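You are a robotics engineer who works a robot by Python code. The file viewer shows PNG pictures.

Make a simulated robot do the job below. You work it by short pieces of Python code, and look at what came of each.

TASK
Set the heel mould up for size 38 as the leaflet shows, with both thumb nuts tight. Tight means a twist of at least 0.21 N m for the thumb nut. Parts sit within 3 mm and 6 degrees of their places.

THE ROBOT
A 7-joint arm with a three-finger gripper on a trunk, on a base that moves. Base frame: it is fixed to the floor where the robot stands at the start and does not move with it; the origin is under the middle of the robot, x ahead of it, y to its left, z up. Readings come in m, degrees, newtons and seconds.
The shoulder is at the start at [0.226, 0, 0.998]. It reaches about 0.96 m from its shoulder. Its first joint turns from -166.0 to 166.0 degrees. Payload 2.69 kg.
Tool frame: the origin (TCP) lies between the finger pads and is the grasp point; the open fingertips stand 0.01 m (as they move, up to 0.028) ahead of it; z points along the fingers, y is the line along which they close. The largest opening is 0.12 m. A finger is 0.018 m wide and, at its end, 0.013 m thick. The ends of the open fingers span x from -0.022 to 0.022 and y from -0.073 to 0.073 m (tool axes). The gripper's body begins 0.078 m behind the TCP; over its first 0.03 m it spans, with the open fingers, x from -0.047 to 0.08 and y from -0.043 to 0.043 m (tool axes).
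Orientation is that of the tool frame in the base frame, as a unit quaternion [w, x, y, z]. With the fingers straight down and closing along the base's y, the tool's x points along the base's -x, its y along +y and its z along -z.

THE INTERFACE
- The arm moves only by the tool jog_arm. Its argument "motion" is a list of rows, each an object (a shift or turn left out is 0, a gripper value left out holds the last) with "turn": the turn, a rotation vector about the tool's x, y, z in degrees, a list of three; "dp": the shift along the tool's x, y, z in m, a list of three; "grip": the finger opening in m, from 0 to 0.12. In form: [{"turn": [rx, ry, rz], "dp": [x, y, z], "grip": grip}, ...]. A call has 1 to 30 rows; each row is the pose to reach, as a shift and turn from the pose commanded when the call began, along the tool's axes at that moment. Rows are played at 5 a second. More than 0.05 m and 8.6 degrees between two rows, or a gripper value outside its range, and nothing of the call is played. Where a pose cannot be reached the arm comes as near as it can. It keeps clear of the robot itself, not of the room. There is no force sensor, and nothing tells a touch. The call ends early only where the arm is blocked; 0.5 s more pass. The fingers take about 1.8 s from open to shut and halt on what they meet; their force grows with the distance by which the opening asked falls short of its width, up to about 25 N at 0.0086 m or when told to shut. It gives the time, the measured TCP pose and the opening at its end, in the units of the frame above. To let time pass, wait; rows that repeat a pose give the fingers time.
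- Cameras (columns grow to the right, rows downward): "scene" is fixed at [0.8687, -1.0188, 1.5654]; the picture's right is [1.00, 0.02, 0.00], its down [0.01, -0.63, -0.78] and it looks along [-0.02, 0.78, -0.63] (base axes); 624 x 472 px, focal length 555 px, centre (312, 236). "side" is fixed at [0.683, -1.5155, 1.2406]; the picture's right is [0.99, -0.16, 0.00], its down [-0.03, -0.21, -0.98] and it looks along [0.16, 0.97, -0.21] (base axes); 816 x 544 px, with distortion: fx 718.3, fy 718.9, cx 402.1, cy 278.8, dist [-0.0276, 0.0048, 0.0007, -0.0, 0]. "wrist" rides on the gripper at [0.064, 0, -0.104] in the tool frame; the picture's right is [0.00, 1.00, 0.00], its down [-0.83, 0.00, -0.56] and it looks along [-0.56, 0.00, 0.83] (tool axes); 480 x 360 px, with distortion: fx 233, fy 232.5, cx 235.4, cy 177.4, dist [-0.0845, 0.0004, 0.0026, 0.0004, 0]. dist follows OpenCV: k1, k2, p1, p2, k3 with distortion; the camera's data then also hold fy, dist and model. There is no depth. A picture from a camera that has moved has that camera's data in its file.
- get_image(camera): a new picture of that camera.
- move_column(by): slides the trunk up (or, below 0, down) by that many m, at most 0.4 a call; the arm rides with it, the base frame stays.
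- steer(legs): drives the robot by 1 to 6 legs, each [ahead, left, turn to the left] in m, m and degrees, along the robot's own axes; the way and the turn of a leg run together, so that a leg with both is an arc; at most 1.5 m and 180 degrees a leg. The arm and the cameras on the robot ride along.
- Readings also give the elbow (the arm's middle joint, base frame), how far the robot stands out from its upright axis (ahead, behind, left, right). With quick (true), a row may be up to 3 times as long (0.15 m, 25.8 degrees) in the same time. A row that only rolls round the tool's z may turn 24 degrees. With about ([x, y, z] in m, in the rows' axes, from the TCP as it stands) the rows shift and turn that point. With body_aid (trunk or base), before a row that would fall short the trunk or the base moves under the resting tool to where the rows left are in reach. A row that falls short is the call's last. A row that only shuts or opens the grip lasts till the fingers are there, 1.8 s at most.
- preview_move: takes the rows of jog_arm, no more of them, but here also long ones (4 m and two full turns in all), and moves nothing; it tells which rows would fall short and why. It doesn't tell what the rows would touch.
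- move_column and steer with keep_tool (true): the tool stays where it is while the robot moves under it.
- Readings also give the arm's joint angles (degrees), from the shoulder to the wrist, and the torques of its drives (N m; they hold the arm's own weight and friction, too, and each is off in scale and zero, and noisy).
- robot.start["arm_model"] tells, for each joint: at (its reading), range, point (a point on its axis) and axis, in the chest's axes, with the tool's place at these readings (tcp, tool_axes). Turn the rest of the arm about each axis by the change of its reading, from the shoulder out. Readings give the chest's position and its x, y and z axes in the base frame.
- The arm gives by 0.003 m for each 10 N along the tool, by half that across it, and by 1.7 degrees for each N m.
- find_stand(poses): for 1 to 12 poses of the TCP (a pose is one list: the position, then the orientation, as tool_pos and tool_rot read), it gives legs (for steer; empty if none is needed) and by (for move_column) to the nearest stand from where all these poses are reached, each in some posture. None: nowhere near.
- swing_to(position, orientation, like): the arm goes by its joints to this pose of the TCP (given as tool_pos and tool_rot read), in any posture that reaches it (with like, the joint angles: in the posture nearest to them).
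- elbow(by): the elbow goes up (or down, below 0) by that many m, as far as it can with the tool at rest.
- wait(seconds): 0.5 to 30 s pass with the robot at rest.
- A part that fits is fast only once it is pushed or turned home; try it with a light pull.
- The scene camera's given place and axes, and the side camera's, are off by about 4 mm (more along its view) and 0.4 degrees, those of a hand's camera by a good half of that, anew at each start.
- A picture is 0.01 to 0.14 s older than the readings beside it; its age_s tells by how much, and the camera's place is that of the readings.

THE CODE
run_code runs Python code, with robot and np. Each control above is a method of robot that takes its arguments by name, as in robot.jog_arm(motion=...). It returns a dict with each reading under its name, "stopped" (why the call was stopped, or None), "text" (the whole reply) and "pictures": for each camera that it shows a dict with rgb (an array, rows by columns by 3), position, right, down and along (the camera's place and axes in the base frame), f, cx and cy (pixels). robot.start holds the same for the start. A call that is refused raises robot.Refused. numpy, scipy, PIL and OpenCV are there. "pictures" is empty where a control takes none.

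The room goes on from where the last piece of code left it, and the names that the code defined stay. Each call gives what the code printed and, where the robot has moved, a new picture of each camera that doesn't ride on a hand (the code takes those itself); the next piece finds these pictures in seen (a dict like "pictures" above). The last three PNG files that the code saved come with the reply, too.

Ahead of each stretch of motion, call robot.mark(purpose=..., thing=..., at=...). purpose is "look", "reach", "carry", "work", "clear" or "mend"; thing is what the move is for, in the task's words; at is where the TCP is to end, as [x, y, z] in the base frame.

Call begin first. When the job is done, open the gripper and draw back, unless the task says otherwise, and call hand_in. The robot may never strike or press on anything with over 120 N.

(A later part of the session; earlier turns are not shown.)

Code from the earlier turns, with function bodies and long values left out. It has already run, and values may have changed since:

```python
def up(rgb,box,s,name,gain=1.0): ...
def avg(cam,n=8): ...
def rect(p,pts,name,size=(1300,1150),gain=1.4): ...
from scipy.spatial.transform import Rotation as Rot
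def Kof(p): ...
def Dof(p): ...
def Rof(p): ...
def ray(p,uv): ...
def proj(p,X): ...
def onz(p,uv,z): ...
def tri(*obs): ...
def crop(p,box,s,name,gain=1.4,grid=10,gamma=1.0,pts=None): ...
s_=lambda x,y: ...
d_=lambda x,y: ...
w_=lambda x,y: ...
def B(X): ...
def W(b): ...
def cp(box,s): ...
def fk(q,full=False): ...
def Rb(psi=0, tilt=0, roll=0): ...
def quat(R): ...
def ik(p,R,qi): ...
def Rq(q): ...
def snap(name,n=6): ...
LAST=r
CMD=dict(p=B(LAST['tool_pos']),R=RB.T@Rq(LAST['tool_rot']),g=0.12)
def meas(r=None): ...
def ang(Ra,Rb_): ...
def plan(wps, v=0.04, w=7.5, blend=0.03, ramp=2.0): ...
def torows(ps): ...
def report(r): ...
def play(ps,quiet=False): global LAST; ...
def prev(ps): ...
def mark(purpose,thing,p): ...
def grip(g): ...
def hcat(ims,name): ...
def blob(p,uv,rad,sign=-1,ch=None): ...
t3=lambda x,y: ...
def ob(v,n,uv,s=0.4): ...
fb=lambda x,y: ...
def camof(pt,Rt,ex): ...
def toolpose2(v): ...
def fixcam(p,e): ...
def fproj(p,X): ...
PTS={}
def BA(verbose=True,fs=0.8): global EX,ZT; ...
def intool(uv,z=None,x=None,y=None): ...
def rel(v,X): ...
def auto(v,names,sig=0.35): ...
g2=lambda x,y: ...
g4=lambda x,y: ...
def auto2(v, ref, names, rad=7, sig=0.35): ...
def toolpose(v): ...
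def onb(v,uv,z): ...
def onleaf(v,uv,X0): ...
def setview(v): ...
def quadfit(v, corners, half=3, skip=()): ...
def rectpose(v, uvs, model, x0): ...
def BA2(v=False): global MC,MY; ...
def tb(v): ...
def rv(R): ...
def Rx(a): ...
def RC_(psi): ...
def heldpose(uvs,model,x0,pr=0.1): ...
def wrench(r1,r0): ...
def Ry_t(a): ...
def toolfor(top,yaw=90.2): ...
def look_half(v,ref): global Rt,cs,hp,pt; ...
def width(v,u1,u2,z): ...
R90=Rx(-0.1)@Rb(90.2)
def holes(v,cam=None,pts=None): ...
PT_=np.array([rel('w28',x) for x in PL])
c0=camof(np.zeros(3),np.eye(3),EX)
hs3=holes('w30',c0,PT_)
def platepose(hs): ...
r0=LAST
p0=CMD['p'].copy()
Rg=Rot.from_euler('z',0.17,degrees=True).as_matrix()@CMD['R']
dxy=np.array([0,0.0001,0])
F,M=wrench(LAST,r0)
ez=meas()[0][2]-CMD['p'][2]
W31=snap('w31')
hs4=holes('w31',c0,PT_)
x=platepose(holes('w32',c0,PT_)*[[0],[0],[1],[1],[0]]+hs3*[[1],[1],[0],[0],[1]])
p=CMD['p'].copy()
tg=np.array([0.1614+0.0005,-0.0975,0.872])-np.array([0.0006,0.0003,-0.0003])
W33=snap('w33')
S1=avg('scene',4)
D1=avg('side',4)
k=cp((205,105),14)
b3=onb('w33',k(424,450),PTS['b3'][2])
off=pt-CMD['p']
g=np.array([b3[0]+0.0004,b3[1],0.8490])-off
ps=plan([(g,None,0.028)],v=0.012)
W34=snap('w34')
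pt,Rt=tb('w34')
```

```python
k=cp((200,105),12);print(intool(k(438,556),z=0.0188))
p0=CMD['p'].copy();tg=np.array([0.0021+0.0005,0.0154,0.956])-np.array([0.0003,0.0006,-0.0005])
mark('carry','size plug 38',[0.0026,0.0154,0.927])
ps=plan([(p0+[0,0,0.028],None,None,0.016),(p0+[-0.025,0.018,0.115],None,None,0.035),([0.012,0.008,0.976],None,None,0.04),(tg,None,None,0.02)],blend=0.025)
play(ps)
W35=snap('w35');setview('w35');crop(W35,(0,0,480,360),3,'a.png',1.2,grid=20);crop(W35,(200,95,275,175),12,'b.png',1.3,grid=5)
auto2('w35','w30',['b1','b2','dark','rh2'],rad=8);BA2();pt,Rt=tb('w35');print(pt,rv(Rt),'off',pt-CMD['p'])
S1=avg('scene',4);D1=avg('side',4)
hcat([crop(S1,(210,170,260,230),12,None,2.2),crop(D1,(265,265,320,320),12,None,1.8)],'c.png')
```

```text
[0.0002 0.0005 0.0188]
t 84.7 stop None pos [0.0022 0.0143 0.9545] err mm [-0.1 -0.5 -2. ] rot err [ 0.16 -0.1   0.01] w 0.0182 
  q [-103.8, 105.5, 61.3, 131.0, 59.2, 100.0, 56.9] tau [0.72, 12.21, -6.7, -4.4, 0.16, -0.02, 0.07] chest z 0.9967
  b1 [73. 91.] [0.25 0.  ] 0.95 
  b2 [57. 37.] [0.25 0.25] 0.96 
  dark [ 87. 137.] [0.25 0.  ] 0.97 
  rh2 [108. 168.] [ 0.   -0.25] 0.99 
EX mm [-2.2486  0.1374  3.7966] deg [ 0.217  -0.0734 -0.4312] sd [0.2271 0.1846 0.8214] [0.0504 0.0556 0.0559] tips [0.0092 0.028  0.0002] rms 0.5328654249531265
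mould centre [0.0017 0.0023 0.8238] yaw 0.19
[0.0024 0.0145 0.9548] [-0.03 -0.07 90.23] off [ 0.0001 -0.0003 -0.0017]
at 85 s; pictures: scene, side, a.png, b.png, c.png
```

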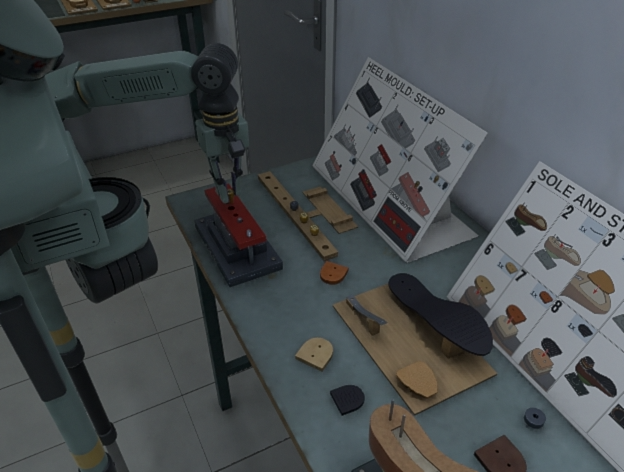

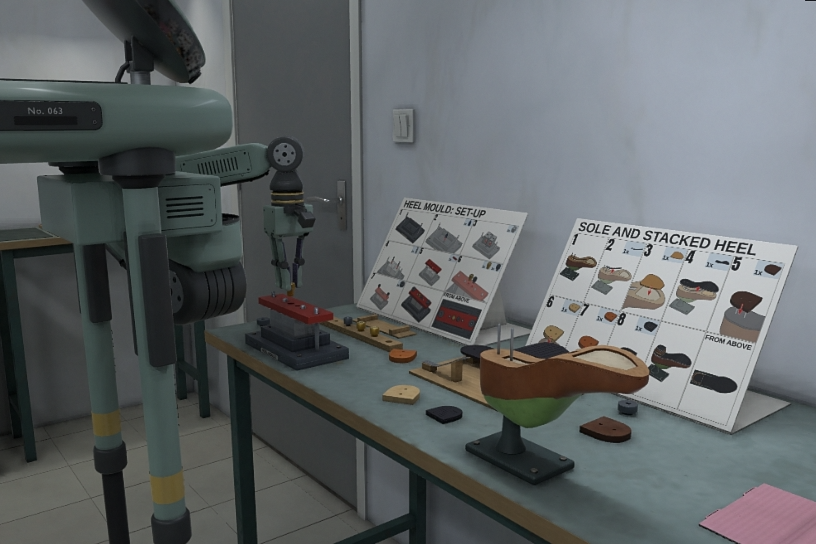

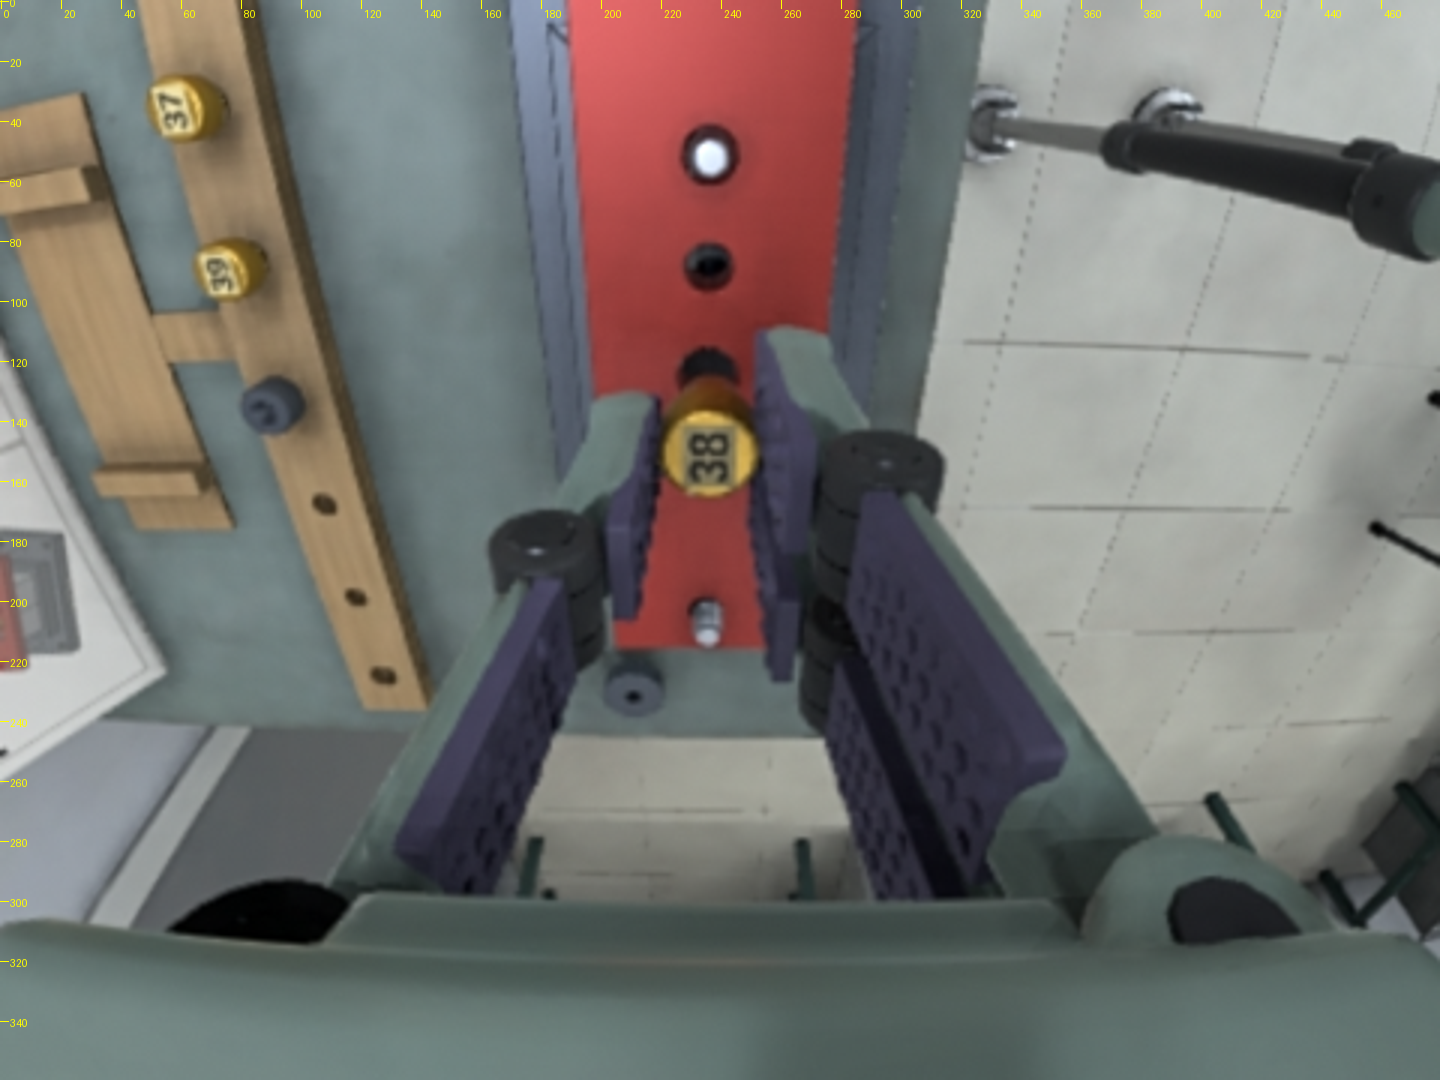

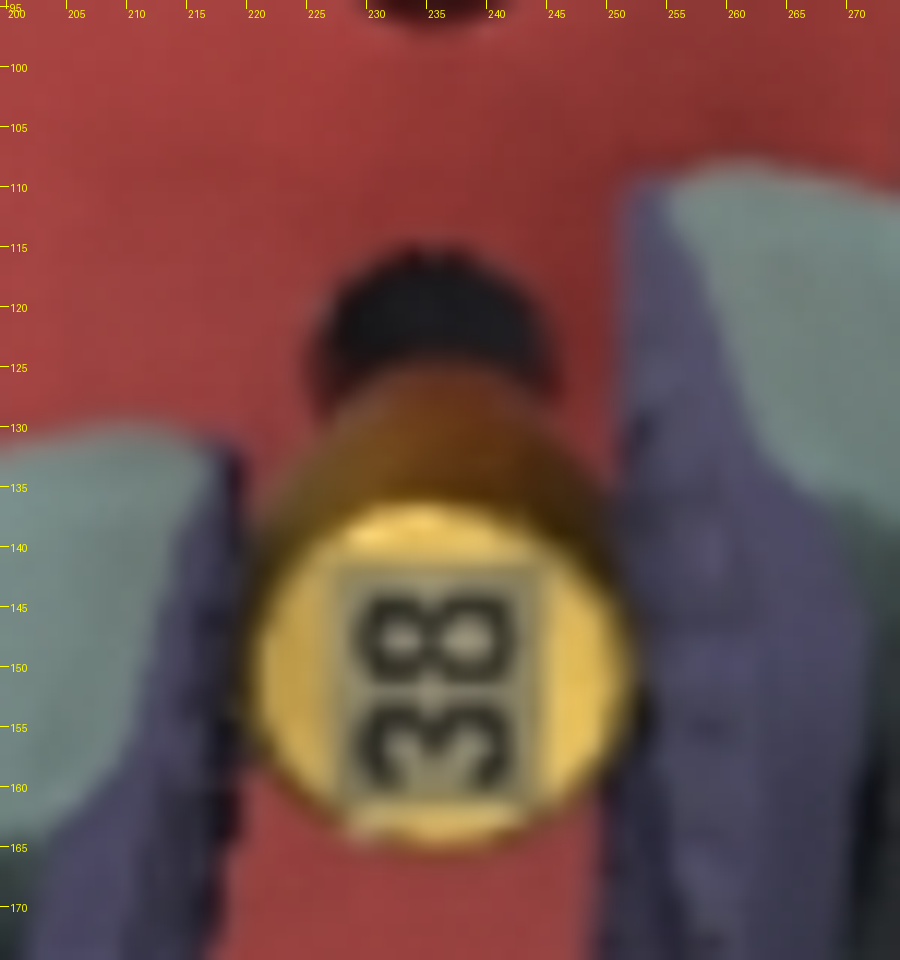

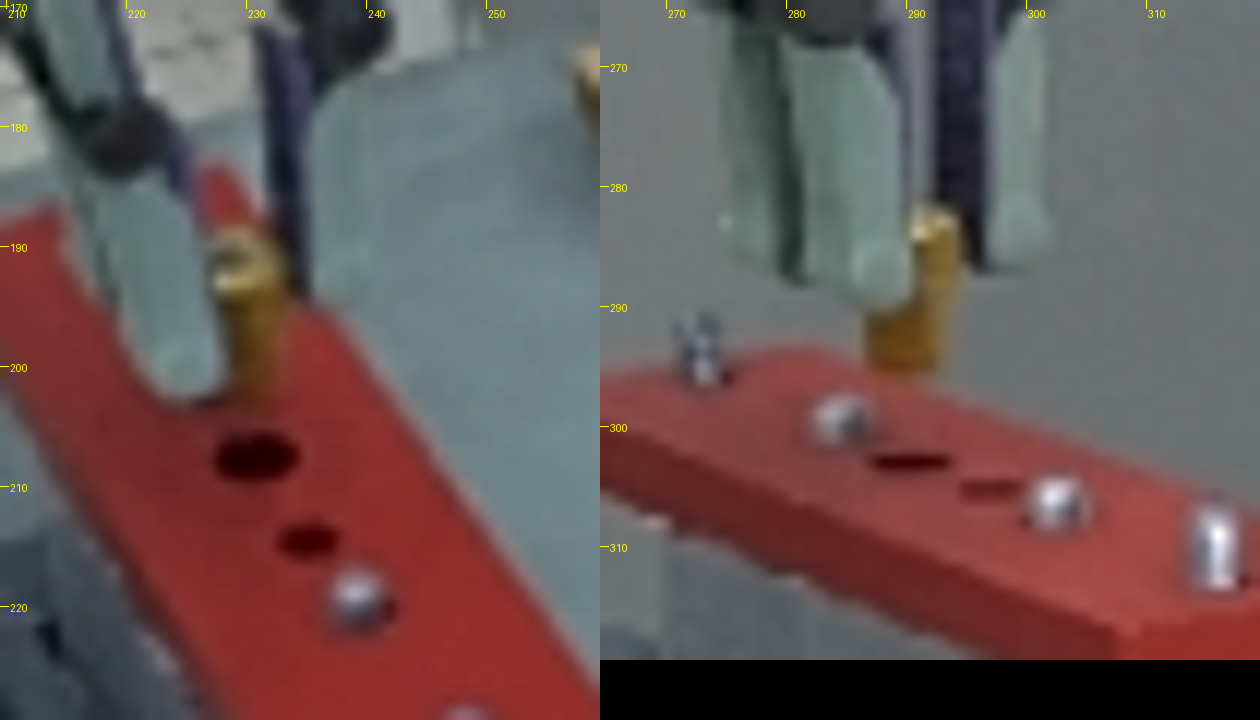

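```python
k=cp((200,95),12)
u=blob(W35,t3(709,266),10.5,-1,0);hd=onb('w35',u,.895);print('dark hole',hd,'dowel',onb('w35',blob(W35,t3(710,158),7,1),.9012))
print('brass hole: near',onb('w35',k(433,243),.895),'sides',onb('w35',k(307,365),.895),onb('w35',k(557,365),.895))
print('plug top',intool(k(436,680),z=0.0188),pt+Rt@intool(k(436,680),z=0.0188))
for z in(.042,.044): print('shank near edge',intool(k(448,357),z=z),pt+Rt@intool(k(448,357),z=z))
ang_=np.linspace(0,2*np.pi,40)
circ=lambda c_,r_:np.c_[c_[0]+r_*np.cos(ang_),c_[1]+r_*np.sin(ang_),np.full(40,c_[2])]
c0=camof(np.zeros(3),np.eye(3),EX)
crop(W35,(210,105,262,170),16,'b.png',2,grid=5,pts=np.r_[proj(c0,circ([.0002,.0004,.0438],.007)),proj(c0,circ([.0002,.0004,.0195],.0097)),proj(c0,circ([.0002,.0004,.032],.0097))])
```

```text
dark hole [ 0.0024 -0.0112  0.895 ] dowel [ 0.0025 -0.0343  0.9012]
brass hole: near [0.0024 0.0069 0.895 ] sides [0.0099 0.0146 0.895 ] [-0.0051  0.0144  0.895 ]
plug top [-0.      0.0004  0.0188] [0.002  0.0146 0.936 ]
shank near edge [0.0074 0.0009 0.042 ] [0.0016 0.0072 0.9128]
shank near edge [0.0066 0.0009 0.044 ] [0.0015 0.0079 0.9108]
at 85 s; pictures: b.png
```

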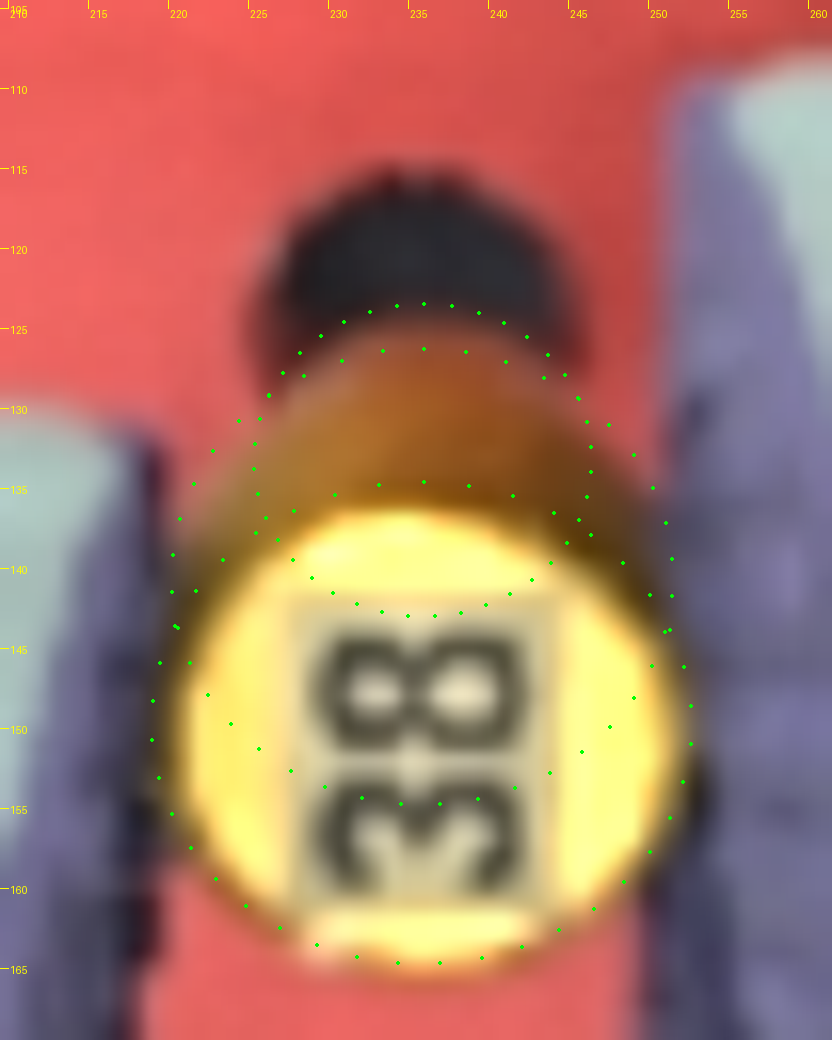

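```python
r0=LAST;p0=CMD['p'].copy();dxy=np.array([0.0006,-0.0001,0])
play(plan([(p0+dxy+[0,0,-0.013],None,None,0.007),(p0+dxy+[0,0,-0.020],None,None,0.004),(p0+dxy+[0,0,-0.0295],None,None,0.005)],ramp=1,blend=0.002))
print(wrench(LAST,r0))
W36=snap('w36');setview('w36');auto2('w36','w35',['b1','b2','dark','rh2'],rad=8);BA2();pt,Rt=tb('w36');print(pt,rv(Rt),'off',pt-CMD['p'])
crop(W36,(200,95,275,175),12,'b.png',1.3,grid=5)
S1=avg('scene',4);D1=avg('side',4)
hcat([crop(S1,(210,170,260,230),12,None,2.2),crop(D1,(265,265,320,320),12,None,1.8)],'c.png')
```

```text
t 86.3 stop None pos [0.0021 0.0142 0.9268] err mm [-0.8 -0.5 -0.2] rot err [ 0.16 -0.1   0.01] w 0.0182 
  q [-104.3, 104.1, 65.1, 133.6, 62.5, 97.3, 56.6] tau [0.16, 11.27, -6.84, -3.44, 0.13, 0.0, 0.08] chest z 0.9964
(array([4.8144, 0.0488, 1.9908]), array([0.0135, 1.1088, 0.0116]))
  b1 [56. 99.] [-0.75  0.  ] 0.95 
  b2 [37. 39.] [-0.75  0.  ] 0.97 
  dark [ 73. 148.] [-0.5   0.25] 0.97 
  rh2 [ 97. 180.] [-0.5  0. ] 0.99 
EX mm [-2.2526  0.1293  3.8094] deg [ 0.213  -0.0743 -0.4322] sd [0.2269 0.1841 0.8211] [0.0501 0.0555 0.0556] tips [0.0093 0.028  0.0002] rms 0.5295451496584379
mould centre [0.0018 0.0023 0.8238] yaw 0.19
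[0.0027 0.0151 0.9267] [-0.01 -0.01 90.18] off [-0.0002  0.0004 -0.0003]
at 86 s; pictures: scene, side, b.png, c.png
```

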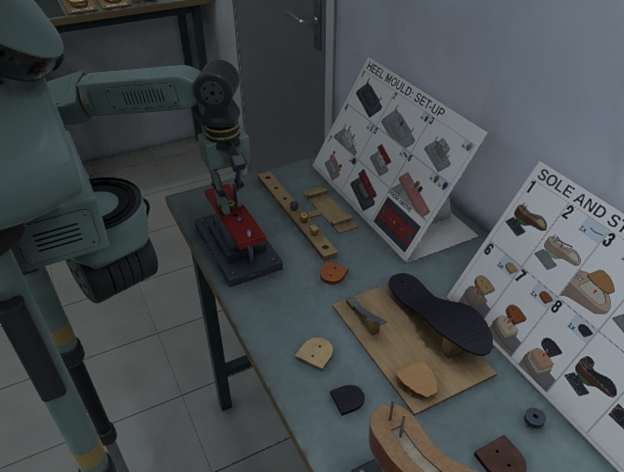

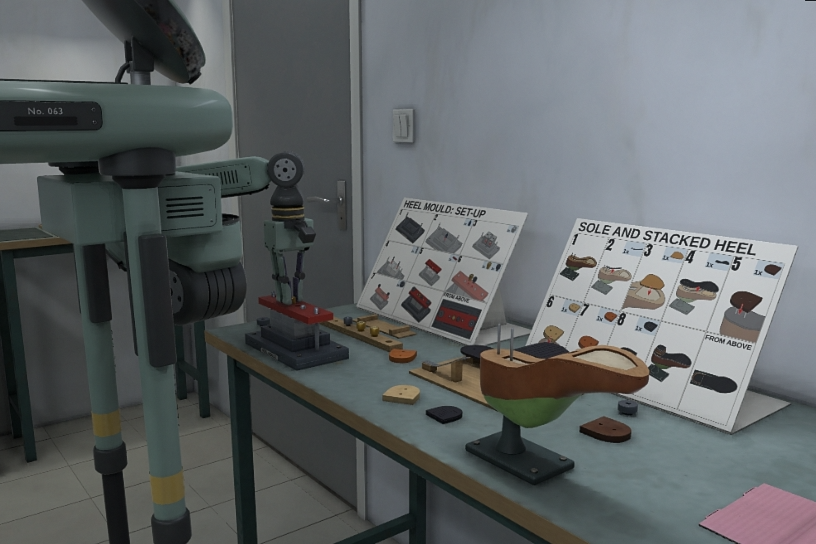

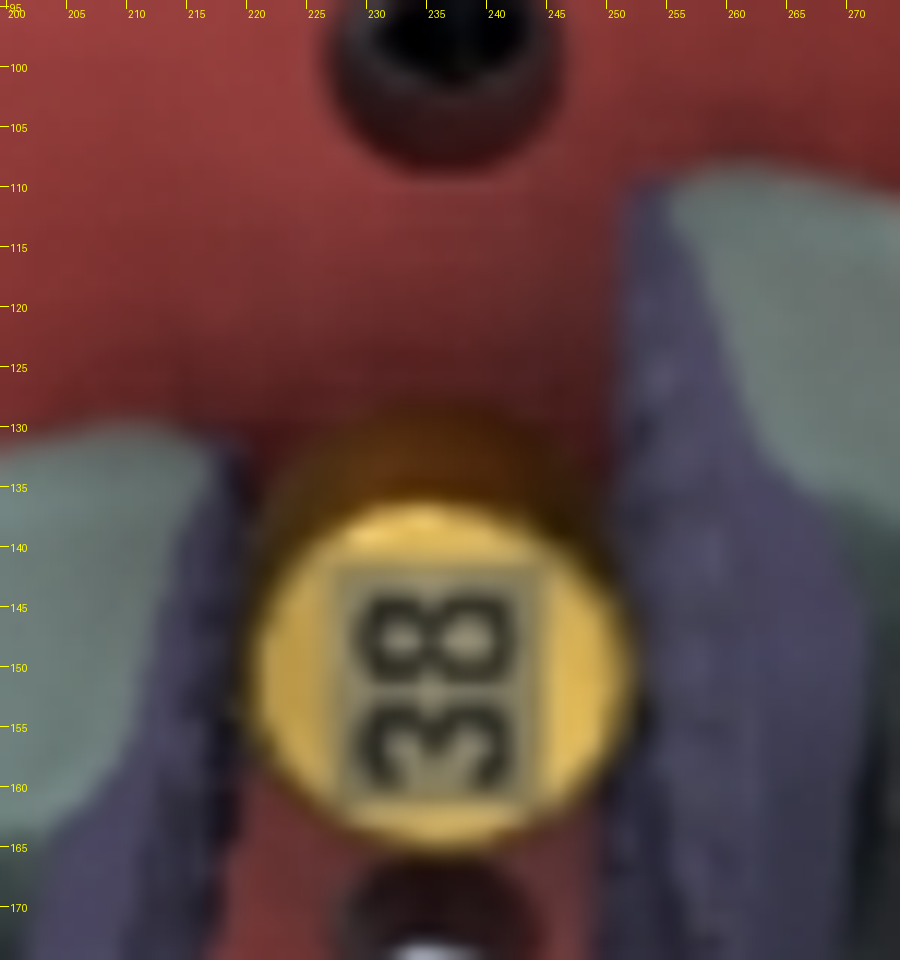

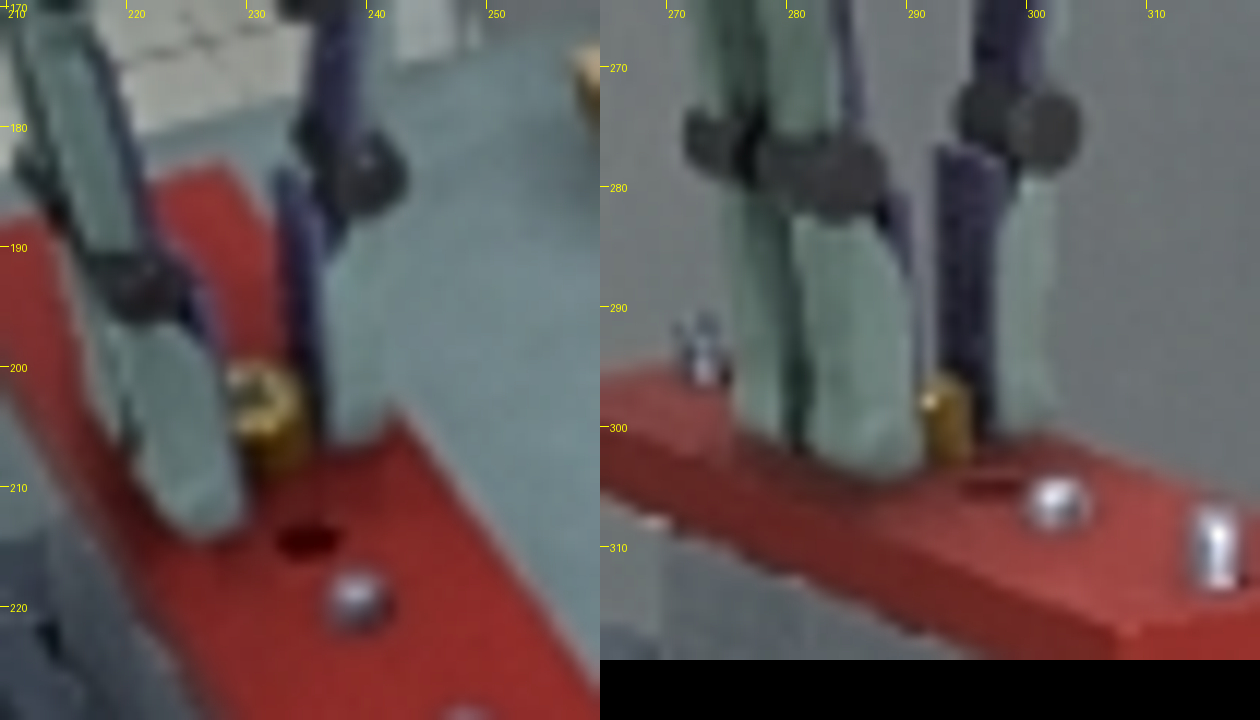

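```python
r0=LAST;p=CMD['p']+[0,0,-0.0017];mark('work','size plug 38',p)
play([(p,CMD['R'],0.0)]);print(wrench(LAST,r0))
mark('clear','size plug 38',[p[0],p[1],0.96])
play([(p+[0,0,0.0012],CMD['R'],0.03)],quiet=True)
R96=Rx(-0.1)@Rb(96.2)
g=np.array([0.1617+0.0005,0.0525,0.8498])-np.array([0.0007,0.0008,-0.0007])
ps=plan([([p[0],p[1],0.962],None,None,0.025),([g[0]-0.012,g[1]-0.004,0.945],R96,None,0.045),([g[0],g[1],0.88],None,None,0.03),(g,None,None,0.014)],blend=0.025)
mark('reach','dark plug',g)
play(ps)
W37=snap('w37');setview('w37');crop(W37,(0,0,480,360),3,'a.png',1.2,grid=20);crop(W37,(200,95,275,175),12,'b.png',1.6,grid=5)
S1=avg('scene',4);D1=avg('side',4)
hcat([crop(S1,(195,170,310,260),6,None,2.2),crop(D1,(250,280,380,350),7,None,1.8)],'c.png')
```

```text
t 86.7 stop None pos [0.0024 0.0142 0.9263] err mm [-0.5 -0.5  1. ] rot err [ 0.16 -0.1   0.01] w 0.0182 
  q [-104.2, 104.1, 65.3, 133.5, 62.7, 97.3, 56.6] tau [0.86, 11.84, -5.93, -3.97, 0.47, -0.3, 0.15] chest z 0.9966
(array([-5.5499, -0.2915,  1.8739]), array([-0.0741, -0.8714,  0.0669]))
t 89.9 stop None pos [0.1627 0.0537 0.8488] err mm [ 1.2  2.  -1.7] rot err [ 0.04 -0.32 -0.19] w 0.0296 
  q [-82.3, 102.4, 85.7, 109.8, 77.0, 89.5, 57.1] tau [0.92, 15.47, -9.07, -2.02, 0.14, -0.07, 0.06] chest z 0.9971
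at 90 s; pictures: scene, side, a.png, b.png, c.png
```

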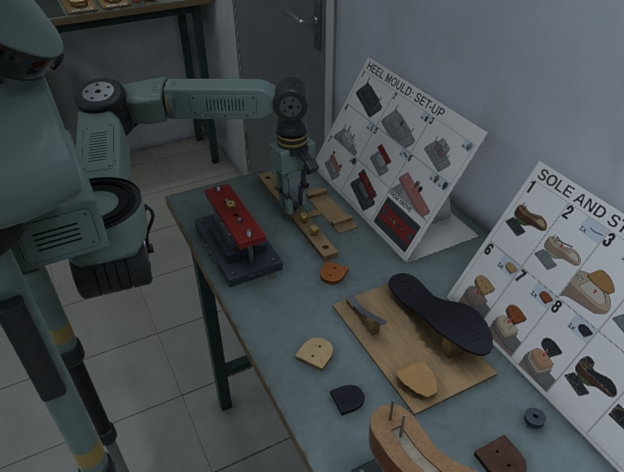

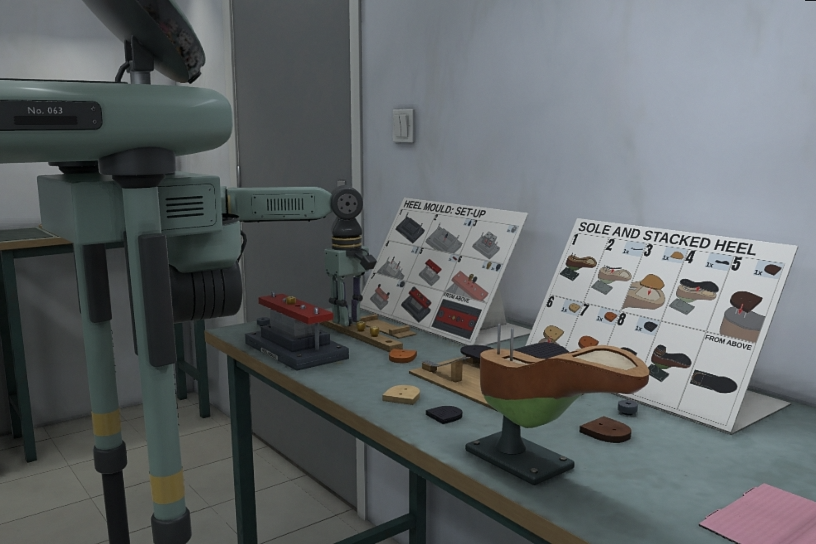

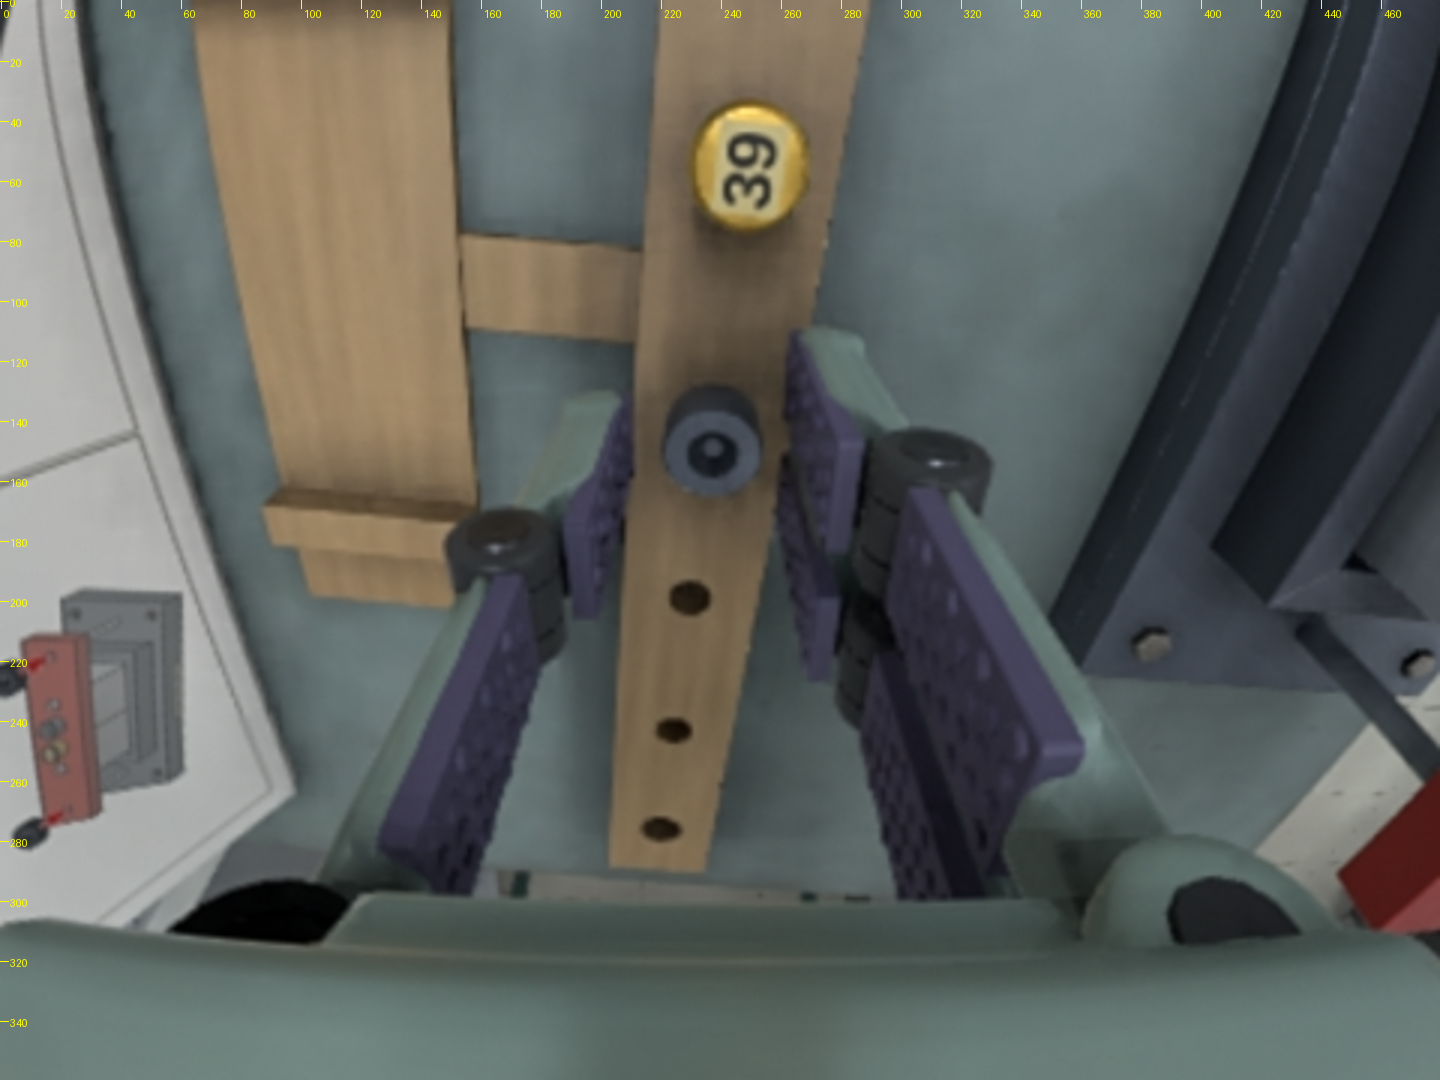

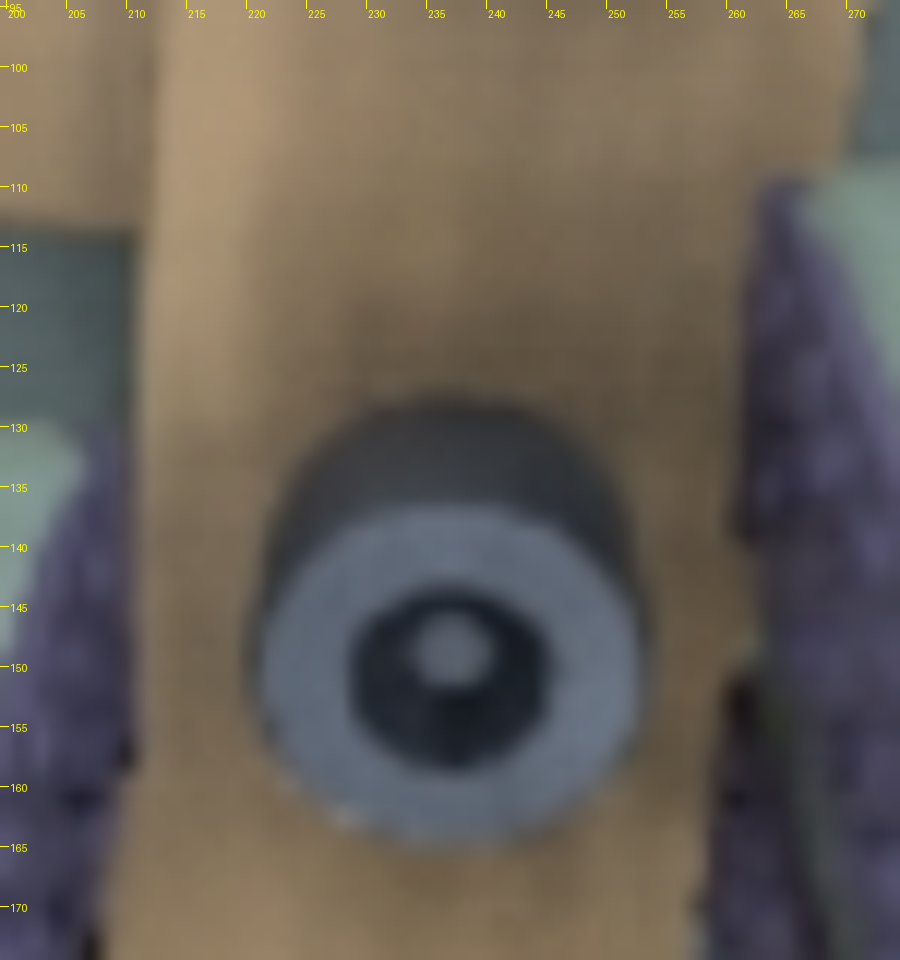

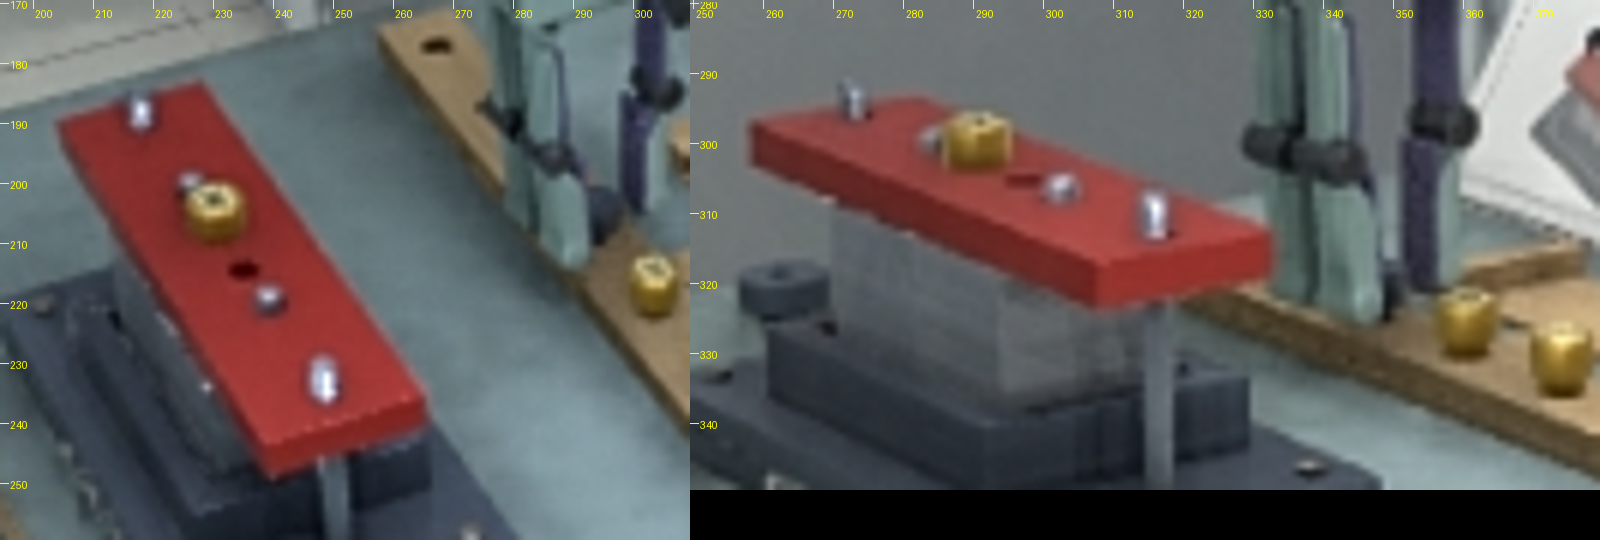

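```python
k=cp((200,95),12);ob('w37','dark',k(450,674),.3);ob('w37','b1',t3(749,171),.5)
for n,u,r_ in [('rh2',t3(690,597),9),('rh1',t3(674,730),8),('rh0',t3(661,828),8)]: ob('w37',n,blob(W37,u,r_,-1,0),.35)
ob('w37','scBL',t3(1153,644),.6);ob('w37','scFL',t3(1420,664),.7)
BA2();pt,Rt=tb('w37');print(pt,rv(Rt),'off',pt-CMD['p'],rel('w37',PTS['dark']))
p0=CMD['p']+[-0.0004,-0.0002,0];play([(p0,CMD['R'],0.028),(p0,CMD['R'],0.0)])
assert 0.016<LAST['width']<0.021
tg=np.array([0.0024+0.0005,-0.0112,0.957])-np.array([0.0001,0.0002,-0.001])
mark('carry','dark plug',[0.0029,-0.0112,0.926])
ps=plan([(p0+[0,0,0.028],None,None,0.016),(p0+[-0.025,-0.01,0.115],None,None,0.035),([0.012,-0.008,0.978],None,None,0.04),(tg,None,None,0.02)],blend=0.025)
play(ps)
W38=snap('w38');setview('w38');crop(W38,(0,0,480,360),3,'a.png',1.2,grid=20);crop(W38,(200,95,275,175),12,'b.png',1.8,grid=5)
auto2('w38','w35',['b1','b2','rh2','rh1','rh0','stL','nut1'],rad=7);BA2();pt,Rt=tb('w38');print(pt,rv(Rt),'off',pt-CMD['p'])
S1=avg('scene',4);D1=avg('side',4)
hcat([crop(S1,(210,175,260,235),12,None,2.2),crop(D1,(270,268,325,323),12,None,1.8)],'c.png')
```

```text
EX mm [-2.2594  0.1343  3.847 ] deg [ 0.2153 -0.0769 -0.4284] sd [0.2241 0.1822 0.8194] [0.0494 0.0547 0.0547] tips [0.0093 0.028  0.0002] rms 0.5319207970912185
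mould centre [0.0018 0.0022 0.8238] yaw 0.19
[0.1626 0.0534 0.8492] [-0.27 -0.18 95.93] off [ 0.0011  0.0017 -0.0013] [0.001  0.0011 0.018 ]
t 91.1 stop None pos [0.1627 0.0527 0.8492] err mm [ 1.6  1.2 -1.3] rot err [ 0.04 -0.32 -0.19] w 0.0187 
  q [-82.5, 102.4, 85.7, 110.0, 77.0, 89.5, 57.0] tau [0.34, 15.49, -9.29, -1.8, 0.1, 0.05, 0.1] chest z 0.997
t 93.8 stop None pos [ 0.0027 -0.0108  0.9574] err mm [-0.1  0.6 -0.6] rot err [ 0.1  -0.   -0.19] w 0.0187 
  q [-102.4, 108.4, 60.6, 132.6, 56.5, 97.4, 47.7] tau [0.26, 10.65, -6.45, -4.37, 0.03, 0.03, 0.12] chest z 0.9951
  b1 [ 78. 100.] [ 0.5  -0.25] 0.94 
  b2 [68. 47.] [ 0.5  -0.25] 0.96 
  rh2 [104. 173.] [ 0.  -0.5] 0.99 
  rh1 [111. 202.] [0.25 0.  ] 0.99 
  rh0 [117. 227.] [0.25 0.  ] 0.99 
  stL [226. 231.] [0. 0.] 0.89 
  nut1 [198. 240.] [0. 0.] 0.98 
EX mm [-2.2648  0.1369  3.8383] deg [ 0.2179 -0.0727 -0.4306] sd [0.2226 0.1809 0.8187] [0.0488 0.054  0.0544] tips [0.0093 0.028  0.0002] rms 0.5285198049300255
mould centre [0.0018 0.0022 0.8238] yaw 0.19
[ 0.0039 -0.0107  0.9573] [-0.11 -0.05 96.04] off [ 0.0011  0.0007 -0.0007]
at 94 s; pictures: scene, side, a.png, b.png, c.png
```

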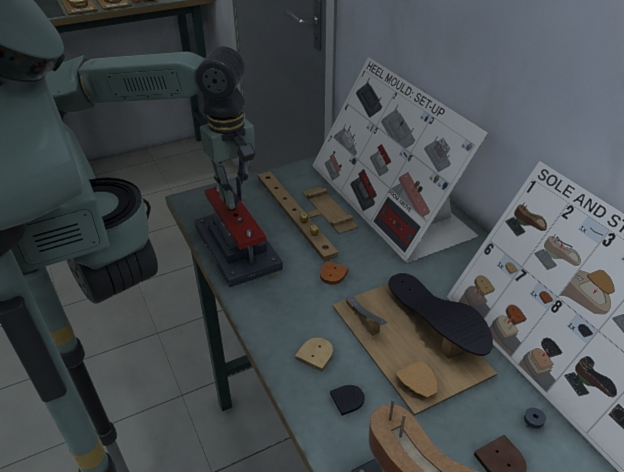

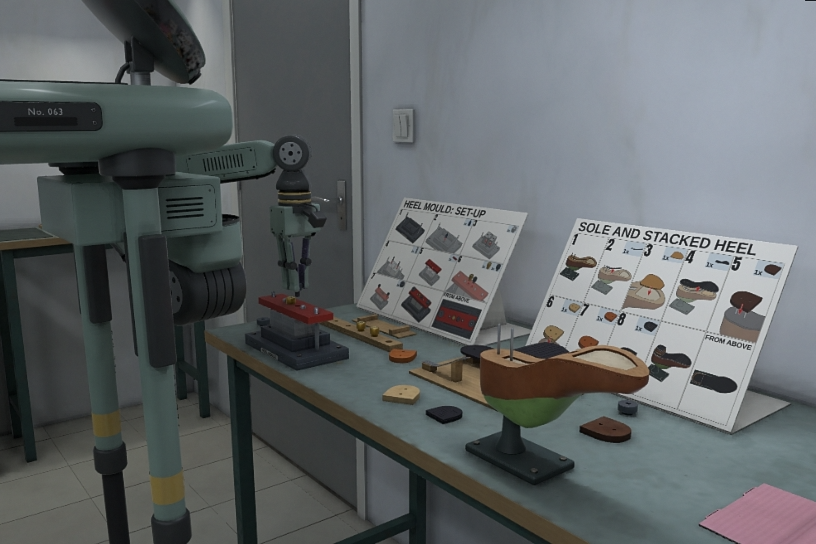

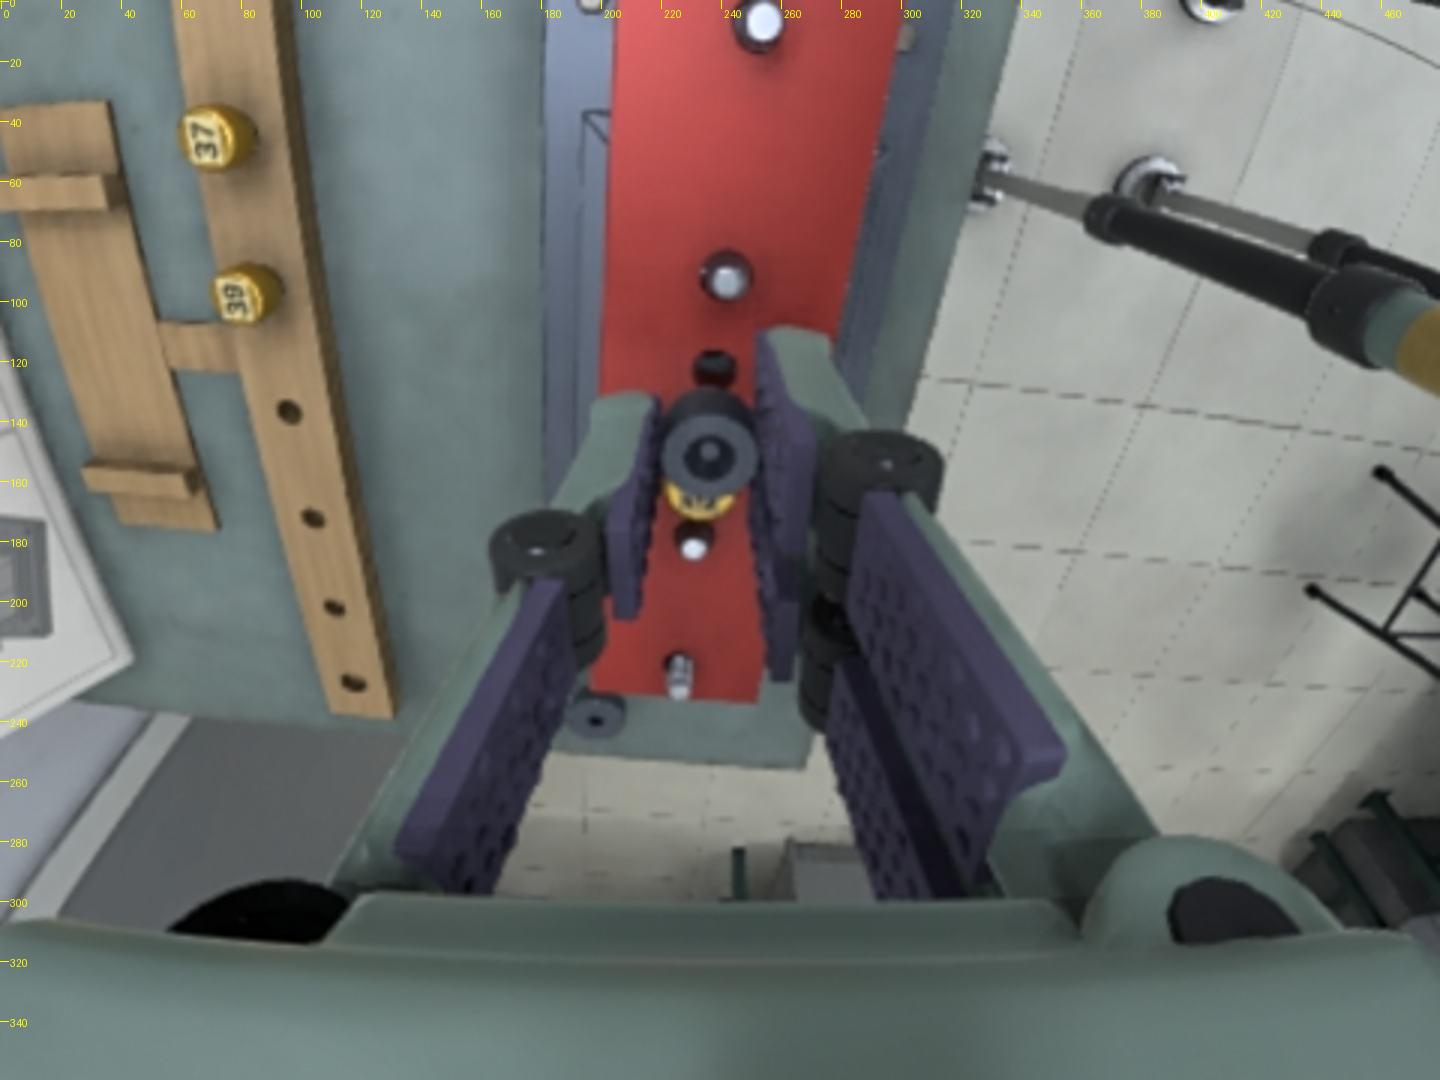

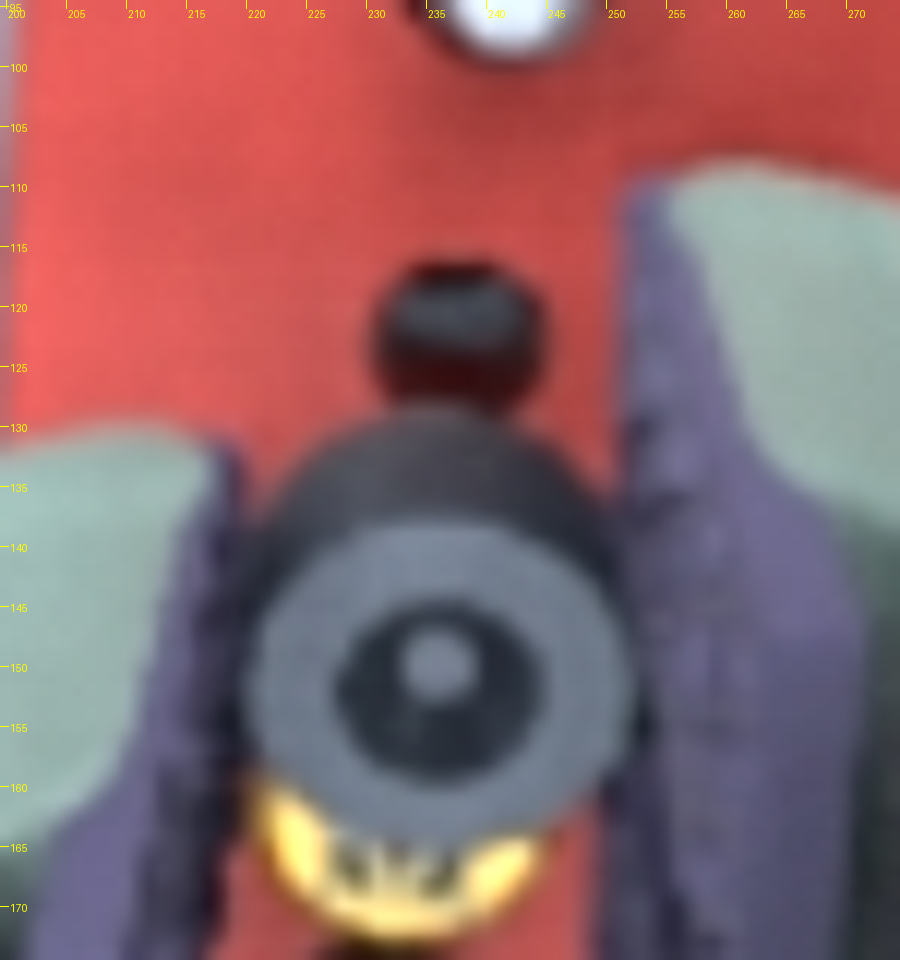

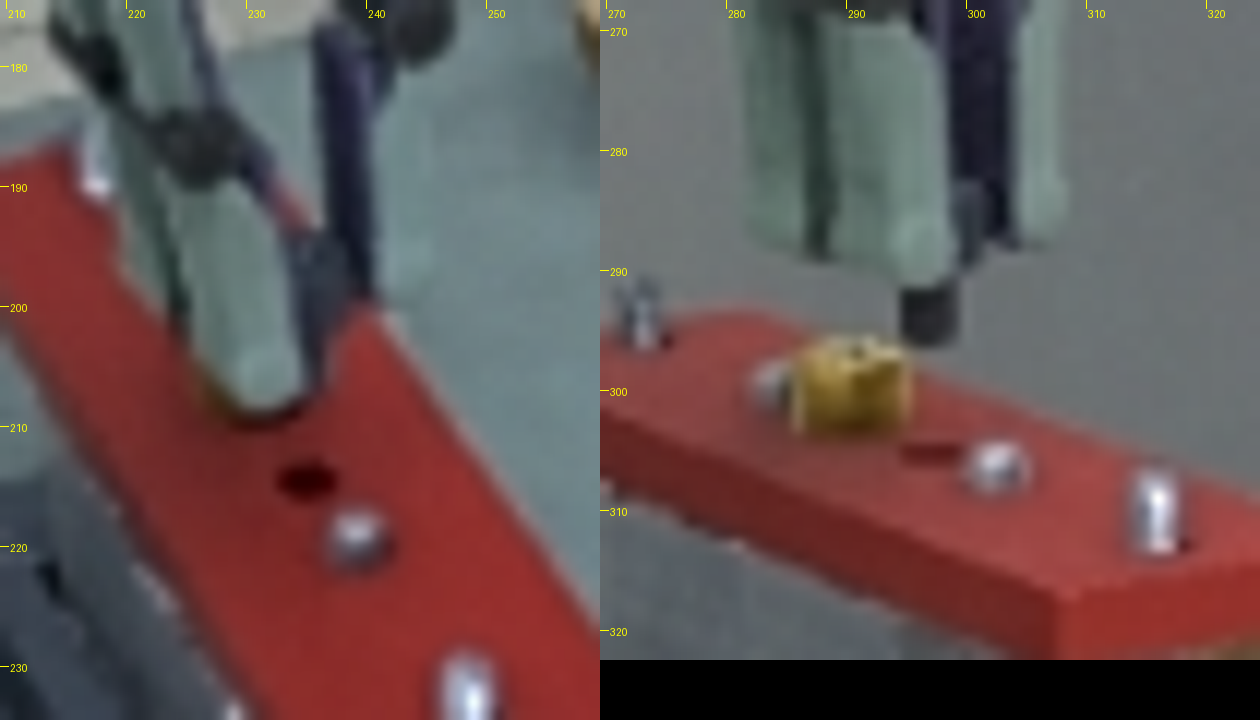

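```python
k=cp((200,95),12);hd=onb('w38',k(458,342),.895);top=intool(k(440,690),z=0.018);bot=pt+Rt@(top+[0,0,0.026]);print(hd,top,bot)
dxy=np.r_[(hd-bot)[:2],0];print(dxy);assert np.abs(dxy).max()<0.002
r0=LAST;p0=CMD['p'].copy()
play(plan([(p0+dxy+[0,0,-0.015],None,None,0.007),(p0+dxy+[0,0,-0.023],None,None,0.004),(p0+dxy+[0,0,-0.0325],None,None,0.005)],ramp=1,blend=0.002))
print(wrench(LAST,r0))
W39=snap('w39');setview('w39');auto2('w39','w38',['b1','b2','rh2','rh1','rh0'],rad=8);BA2();pt,Rt=tb('w39');print(pt,rv(Rt),'off',pt-CMD['p'])
crop(W39,(200,95,275,195),10,'b.png',1.8,grid=5)
S1=avg('scene',4);D1=avg('side',4)
hcat([crop(S1,(210,175,260,235),12,None,2.2),crop(D1,(270,268,325,323),12,None,1.8)],'c.png')
```

```text
[ 0.0025 -0.0115  0.895 ] [-0.0001  0.0006  0.018 ] [ 0.0034 -0.0106  0.9133]
[-0.0009 -0.0008  0.    ]
t 95.8 stop None pos [ 0.0008 -0.0116  0.9258] err mm [-1.   0.7  0.3] rot err [ 0.07 -0.16 -0.19] w 0.0184 
  q [-102.6, 106.3, 64.5, 136.0, 60.4, 94.8, 46.6] tau [0.54, 10.91, -6.14, -3.91, 0.01, 0.01, 0.13] chest z 0.9951
(array([-0.4721,  1.1524,  1.2061]), array([-0.2478, -0.1092,  0.0092]))
  b1 [ 58. 111.] [-0.5  0. ] 0.93 
  b2 [44. 53.] [-0.75 -0.25] 0.96 
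  rh2 [ 91. 188.] [-0.75 -0.25] 0.99 
  rh1 [100. 218.] [-0.25  0.5 ] 0.99 
  rh0 [108. 244.] [0.  0.5] 0.98 
EX mm [-2.2719  0.1193  3.8382] deg [ 0.2125 -0.0709 -0.4336] sd [0.2225 0.1802 0.8188] [0.0485 0.0539 0.0541] tips [0.0093 0.028  0.0002] rms 0.5291532284974144
mould centre [0.0018 0.0022 0.8238] yaw 0.2
[ 0.0018 -0.0121  0.9258] [-0.12 -0.07 95.97] off [-0.0001  0.0002  0.0003]
at 96 s; pictures: scene, side, b.png, c.png
```

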